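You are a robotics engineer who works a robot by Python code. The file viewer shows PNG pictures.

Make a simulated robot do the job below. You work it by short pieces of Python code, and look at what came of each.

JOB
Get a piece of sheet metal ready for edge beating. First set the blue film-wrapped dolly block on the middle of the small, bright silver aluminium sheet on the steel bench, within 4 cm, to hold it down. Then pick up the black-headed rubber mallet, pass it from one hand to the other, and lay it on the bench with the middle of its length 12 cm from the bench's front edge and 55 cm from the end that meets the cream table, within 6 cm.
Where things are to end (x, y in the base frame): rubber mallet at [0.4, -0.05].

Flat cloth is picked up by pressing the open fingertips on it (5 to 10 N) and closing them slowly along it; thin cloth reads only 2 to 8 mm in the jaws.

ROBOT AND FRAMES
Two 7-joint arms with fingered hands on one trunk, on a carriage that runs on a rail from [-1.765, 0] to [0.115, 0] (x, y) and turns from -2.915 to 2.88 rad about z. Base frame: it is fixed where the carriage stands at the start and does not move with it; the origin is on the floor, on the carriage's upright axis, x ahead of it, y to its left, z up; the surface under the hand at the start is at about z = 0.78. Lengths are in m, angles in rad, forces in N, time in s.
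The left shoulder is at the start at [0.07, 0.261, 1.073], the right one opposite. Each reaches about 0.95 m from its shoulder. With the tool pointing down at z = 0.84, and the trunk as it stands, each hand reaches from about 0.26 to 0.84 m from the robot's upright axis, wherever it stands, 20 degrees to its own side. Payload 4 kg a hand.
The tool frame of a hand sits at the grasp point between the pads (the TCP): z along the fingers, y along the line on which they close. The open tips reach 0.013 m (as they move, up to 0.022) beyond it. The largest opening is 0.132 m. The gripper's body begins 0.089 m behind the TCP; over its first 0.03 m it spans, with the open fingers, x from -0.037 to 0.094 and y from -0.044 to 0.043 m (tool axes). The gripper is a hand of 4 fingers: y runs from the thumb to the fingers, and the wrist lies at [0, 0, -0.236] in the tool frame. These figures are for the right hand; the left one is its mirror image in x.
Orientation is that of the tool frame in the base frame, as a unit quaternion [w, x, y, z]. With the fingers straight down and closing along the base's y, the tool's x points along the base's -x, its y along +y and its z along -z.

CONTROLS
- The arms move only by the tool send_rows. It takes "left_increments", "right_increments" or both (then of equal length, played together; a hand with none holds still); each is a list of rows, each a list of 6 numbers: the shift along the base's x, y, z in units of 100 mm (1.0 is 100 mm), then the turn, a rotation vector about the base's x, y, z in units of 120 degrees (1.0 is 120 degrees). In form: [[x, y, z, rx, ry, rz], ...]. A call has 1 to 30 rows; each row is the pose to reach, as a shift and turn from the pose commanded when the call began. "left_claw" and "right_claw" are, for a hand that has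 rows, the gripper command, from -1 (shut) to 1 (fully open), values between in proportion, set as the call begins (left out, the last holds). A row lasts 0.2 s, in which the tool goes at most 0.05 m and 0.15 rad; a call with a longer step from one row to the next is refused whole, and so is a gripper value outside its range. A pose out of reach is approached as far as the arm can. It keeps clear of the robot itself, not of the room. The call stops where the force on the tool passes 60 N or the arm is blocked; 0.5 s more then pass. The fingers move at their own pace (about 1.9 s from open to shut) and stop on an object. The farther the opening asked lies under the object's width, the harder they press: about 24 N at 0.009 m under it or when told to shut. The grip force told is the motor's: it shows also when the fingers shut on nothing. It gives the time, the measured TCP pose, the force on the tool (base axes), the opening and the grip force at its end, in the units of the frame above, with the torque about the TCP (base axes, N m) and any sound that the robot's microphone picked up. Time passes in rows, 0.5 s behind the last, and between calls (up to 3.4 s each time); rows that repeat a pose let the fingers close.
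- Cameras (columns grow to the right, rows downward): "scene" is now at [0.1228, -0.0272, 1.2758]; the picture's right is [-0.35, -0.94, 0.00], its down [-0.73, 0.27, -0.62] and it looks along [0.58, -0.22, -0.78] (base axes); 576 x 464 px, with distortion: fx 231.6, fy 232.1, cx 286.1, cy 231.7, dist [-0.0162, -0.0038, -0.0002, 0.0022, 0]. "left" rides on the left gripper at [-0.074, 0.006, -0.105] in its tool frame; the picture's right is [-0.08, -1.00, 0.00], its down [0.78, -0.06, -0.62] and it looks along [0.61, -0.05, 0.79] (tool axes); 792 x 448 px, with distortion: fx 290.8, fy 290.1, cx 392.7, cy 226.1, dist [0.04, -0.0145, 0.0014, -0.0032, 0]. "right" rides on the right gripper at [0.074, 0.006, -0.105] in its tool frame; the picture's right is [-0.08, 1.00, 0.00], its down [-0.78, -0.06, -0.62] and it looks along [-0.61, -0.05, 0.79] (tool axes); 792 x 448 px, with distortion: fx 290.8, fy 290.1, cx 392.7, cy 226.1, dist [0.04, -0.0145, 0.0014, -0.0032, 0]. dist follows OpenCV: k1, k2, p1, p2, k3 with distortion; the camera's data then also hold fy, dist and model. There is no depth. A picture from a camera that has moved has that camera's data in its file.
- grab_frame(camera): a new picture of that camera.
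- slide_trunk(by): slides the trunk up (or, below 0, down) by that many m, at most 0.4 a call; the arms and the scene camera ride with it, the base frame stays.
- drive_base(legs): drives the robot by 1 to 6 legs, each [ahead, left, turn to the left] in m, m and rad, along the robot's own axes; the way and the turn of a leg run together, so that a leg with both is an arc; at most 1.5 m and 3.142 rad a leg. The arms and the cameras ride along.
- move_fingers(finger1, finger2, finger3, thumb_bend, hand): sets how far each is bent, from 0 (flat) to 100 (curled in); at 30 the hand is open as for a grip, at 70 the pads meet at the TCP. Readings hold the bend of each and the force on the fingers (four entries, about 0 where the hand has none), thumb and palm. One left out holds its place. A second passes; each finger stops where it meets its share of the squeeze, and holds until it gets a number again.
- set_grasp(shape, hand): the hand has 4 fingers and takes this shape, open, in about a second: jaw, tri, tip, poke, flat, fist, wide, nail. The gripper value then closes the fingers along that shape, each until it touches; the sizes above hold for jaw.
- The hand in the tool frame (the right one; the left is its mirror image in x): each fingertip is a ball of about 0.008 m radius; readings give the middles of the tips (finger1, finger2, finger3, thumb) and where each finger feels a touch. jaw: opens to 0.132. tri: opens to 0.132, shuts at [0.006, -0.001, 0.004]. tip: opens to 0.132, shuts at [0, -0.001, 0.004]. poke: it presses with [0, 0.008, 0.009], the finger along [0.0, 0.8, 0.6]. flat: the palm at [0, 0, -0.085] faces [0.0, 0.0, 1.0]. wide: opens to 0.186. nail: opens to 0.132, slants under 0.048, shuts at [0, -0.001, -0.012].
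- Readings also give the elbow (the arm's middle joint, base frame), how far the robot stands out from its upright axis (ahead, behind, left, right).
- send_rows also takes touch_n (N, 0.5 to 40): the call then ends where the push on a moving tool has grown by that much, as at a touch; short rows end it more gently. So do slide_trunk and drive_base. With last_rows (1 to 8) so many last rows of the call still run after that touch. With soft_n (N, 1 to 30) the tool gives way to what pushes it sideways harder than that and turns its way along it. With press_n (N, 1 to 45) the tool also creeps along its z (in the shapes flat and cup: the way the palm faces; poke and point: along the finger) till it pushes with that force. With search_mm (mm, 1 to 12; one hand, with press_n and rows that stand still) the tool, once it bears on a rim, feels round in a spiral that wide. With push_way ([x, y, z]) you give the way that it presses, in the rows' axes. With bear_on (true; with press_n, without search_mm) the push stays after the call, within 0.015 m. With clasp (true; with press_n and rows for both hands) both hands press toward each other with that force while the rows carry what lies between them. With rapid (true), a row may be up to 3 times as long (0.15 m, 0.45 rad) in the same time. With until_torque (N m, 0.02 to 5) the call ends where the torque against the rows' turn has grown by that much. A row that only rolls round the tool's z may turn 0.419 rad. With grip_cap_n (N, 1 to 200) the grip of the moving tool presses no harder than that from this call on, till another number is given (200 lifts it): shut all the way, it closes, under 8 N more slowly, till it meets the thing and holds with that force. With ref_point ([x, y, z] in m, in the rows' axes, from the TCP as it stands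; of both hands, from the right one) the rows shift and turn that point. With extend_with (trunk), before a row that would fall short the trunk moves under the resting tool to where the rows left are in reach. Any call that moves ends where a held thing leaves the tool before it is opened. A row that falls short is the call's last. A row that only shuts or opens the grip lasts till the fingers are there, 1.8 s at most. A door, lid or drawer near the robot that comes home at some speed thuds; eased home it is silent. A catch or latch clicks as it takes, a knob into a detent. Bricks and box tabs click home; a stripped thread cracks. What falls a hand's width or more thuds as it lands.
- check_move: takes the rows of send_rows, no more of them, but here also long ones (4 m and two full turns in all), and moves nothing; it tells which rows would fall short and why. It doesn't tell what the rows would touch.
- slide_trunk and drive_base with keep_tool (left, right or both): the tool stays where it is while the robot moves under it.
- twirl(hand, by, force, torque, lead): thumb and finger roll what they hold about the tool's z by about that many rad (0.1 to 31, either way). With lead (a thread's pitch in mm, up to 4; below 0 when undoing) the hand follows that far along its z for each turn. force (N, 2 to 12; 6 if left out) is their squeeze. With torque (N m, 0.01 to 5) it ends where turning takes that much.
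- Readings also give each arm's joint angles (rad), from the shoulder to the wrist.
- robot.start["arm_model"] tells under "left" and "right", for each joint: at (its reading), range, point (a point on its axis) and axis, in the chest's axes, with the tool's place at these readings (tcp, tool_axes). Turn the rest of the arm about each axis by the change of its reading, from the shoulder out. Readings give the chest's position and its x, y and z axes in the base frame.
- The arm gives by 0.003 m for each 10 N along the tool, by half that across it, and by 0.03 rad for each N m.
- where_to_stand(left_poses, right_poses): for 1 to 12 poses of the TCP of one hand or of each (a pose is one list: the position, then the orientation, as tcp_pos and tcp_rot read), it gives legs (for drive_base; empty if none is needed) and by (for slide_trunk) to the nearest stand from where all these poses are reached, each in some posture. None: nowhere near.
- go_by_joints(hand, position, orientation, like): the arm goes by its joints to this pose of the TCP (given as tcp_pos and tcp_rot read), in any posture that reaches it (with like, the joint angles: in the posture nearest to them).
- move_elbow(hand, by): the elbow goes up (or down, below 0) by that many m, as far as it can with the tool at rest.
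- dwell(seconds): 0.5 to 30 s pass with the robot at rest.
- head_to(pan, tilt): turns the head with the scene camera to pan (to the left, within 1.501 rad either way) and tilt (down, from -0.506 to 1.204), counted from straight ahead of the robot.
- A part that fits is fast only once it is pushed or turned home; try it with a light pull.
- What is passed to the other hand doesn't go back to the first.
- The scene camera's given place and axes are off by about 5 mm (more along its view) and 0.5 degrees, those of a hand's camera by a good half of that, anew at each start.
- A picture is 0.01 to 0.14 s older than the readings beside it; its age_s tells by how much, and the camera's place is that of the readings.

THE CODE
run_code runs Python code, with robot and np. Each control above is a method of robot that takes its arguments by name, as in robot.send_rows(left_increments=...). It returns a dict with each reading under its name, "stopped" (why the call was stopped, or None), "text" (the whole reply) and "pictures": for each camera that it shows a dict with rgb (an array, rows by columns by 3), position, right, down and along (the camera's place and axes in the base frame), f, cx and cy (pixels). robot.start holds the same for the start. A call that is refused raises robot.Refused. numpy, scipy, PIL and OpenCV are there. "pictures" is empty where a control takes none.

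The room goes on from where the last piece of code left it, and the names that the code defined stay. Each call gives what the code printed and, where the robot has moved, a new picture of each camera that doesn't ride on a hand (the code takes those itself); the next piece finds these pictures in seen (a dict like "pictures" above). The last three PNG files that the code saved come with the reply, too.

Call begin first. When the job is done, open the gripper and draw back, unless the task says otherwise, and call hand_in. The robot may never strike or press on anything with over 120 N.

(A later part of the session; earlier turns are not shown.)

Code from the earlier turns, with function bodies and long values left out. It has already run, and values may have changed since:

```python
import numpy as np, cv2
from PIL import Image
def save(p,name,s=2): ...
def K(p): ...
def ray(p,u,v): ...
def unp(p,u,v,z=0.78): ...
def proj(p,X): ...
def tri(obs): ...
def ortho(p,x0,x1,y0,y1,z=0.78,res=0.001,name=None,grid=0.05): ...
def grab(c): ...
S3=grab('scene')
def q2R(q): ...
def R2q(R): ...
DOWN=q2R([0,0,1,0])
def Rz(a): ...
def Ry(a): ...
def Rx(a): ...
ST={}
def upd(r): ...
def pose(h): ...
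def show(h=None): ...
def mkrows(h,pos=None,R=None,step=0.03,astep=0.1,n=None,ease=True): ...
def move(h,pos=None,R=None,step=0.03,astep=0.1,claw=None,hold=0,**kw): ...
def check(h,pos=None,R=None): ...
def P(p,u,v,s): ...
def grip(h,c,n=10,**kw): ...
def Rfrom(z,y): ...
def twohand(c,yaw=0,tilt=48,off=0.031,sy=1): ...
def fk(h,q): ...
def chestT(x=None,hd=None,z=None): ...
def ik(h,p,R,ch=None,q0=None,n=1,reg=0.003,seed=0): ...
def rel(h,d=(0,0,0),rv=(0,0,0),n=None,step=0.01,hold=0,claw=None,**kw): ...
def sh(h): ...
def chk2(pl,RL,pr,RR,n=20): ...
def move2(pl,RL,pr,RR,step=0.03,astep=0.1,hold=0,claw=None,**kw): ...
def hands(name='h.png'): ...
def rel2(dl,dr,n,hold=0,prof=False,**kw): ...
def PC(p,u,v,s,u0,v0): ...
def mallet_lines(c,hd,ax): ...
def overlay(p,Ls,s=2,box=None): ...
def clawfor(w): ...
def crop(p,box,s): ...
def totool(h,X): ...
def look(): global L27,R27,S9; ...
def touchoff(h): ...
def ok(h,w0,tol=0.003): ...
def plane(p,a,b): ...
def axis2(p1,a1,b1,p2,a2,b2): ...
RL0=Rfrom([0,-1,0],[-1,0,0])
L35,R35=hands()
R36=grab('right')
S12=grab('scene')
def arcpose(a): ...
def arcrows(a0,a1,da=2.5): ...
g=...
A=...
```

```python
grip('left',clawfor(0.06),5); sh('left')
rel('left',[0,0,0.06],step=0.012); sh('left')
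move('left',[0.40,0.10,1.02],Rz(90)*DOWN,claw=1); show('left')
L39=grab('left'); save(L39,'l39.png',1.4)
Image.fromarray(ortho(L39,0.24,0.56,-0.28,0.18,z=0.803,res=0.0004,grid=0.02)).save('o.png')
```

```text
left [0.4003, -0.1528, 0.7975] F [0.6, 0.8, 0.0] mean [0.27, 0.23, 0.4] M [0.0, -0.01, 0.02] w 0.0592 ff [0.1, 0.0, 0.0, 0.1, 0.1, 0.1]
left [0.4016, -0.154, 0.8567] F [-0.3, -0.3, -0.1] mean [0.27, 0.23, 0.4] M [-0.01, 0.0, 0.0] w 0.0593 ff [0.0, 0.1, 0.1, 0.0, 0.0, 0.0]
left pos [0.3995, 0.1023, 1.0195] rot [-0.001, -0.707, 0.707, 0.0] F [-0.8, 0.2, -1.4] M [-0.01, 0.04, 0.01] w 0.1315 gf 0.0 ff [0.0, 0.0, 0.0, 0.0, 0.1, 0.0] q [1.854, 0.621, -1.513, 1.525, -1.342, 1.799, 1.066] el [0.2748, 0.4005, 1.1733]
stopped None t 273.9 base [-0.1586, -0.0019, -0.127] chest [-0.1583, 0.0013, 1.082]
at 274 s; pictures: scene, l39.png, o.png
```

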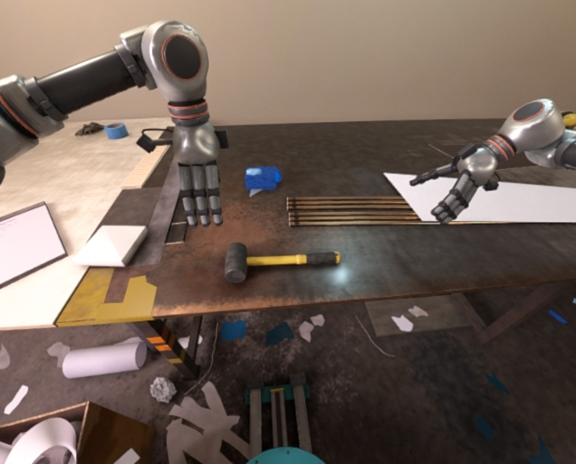

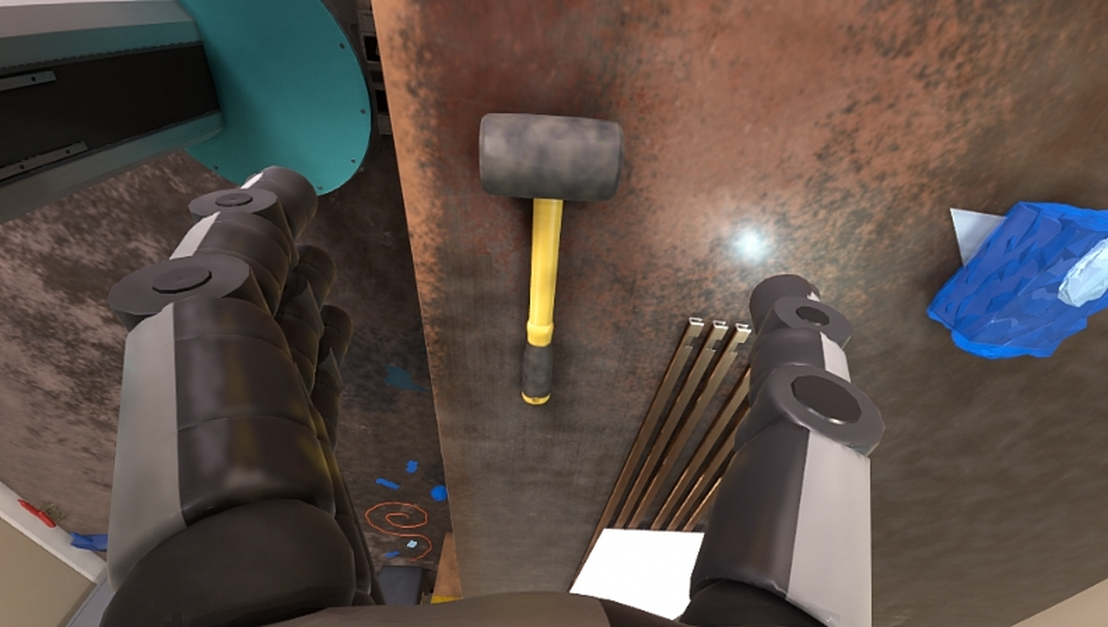

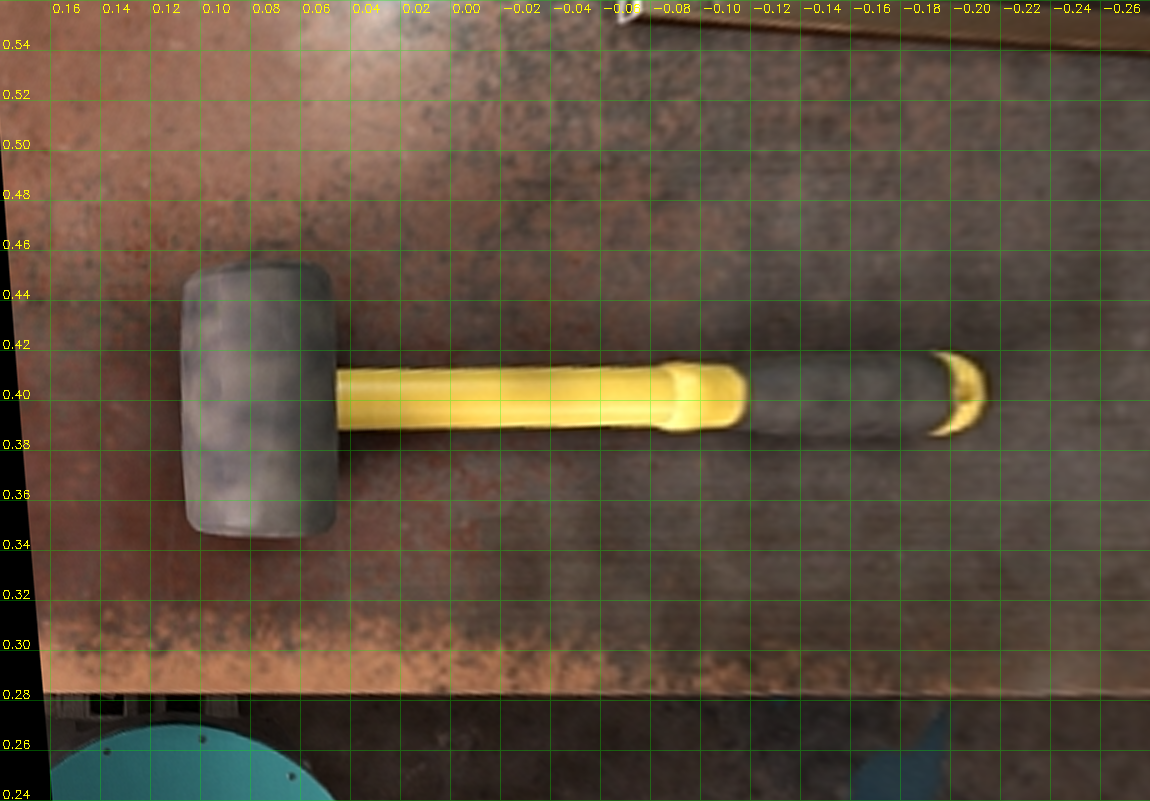

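```python
move('left',[0.38,0.28,1.04],Rz(60)*DOWN); move('right',[0.38,-0.45,1.04],Rz(60)*DOWN); show()
upd(robot.dwell(seconds=2))
S13=grab('scene')
a=ortho(S3,0.22,1.1,-0.75,0.6,res=0.0014,grid=0.1); b=ortho(S13,0.22,1.1,-0.75,0.6,res=0.0014,grid=0.1)
Image.fromarray(np.vstack([a,b])).save('o.png')
```

```text
left pos [0.381, 0.2789, 1.0412] rot [-0.002, -0.5, 0.866, -0.002] F [-0.1, 0.0, -0.4] M [-0.01, 0.0, 0.01] w 0.1315 gf 0.1 ff [0.0, 0.1, 0.0, 0.0, 0.0, 0.0] q [1.943, 1.028, -1.538, 1.642, -1.342, 1.904, 0.265] el [0.1866, 0.5225, 1.1612]
right pos [0.3787, -0.4488, 1.0387] rot [0.002, -0.5, 0.866, -0.002] F [0.2, 0.2, 0.1] M [-0.03, -0.03, 0.03] w 0.1316 gf 0.1 ff [0.0, 0.1, 0.1, 0.1, 0.0, 0.0] q [2.26, 0.824, -2.185, 1.281, -1.124, 1.628, 0.723] el [0.0621, -0.5523, 1.2433]
stopped None t 277.9 base [-0.1586, -0.0019, -0.127] chest [-0.1584, 0.0, 1.0823]
at 280 s; pictures: scene, o.png
```

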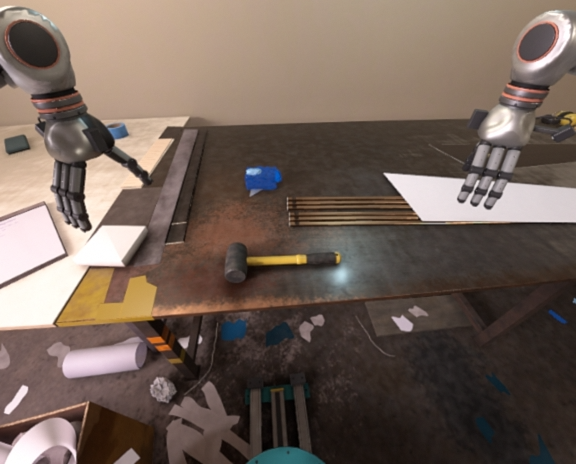

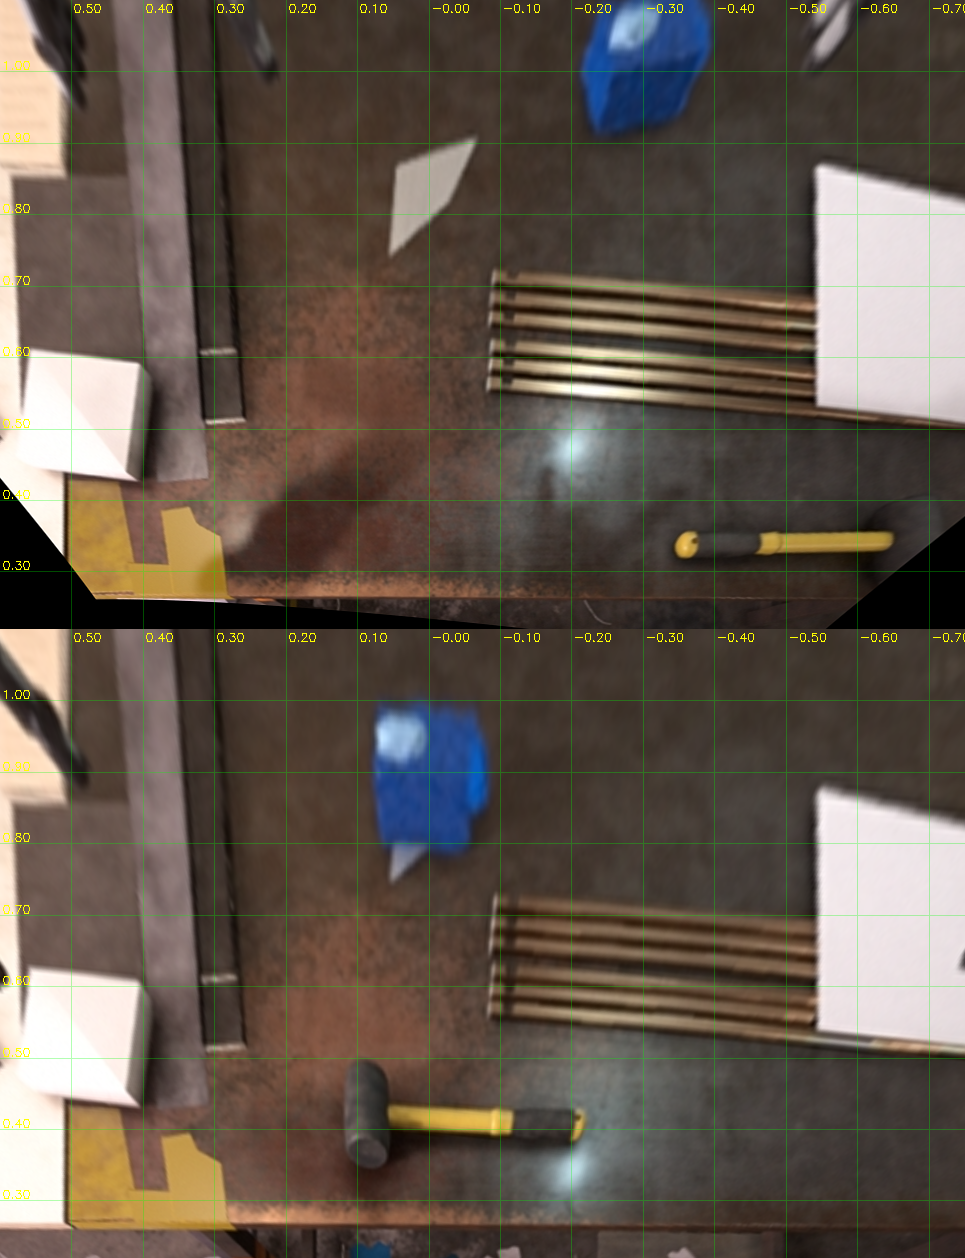

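Request:
hand_in()

```text
Handed in.
```

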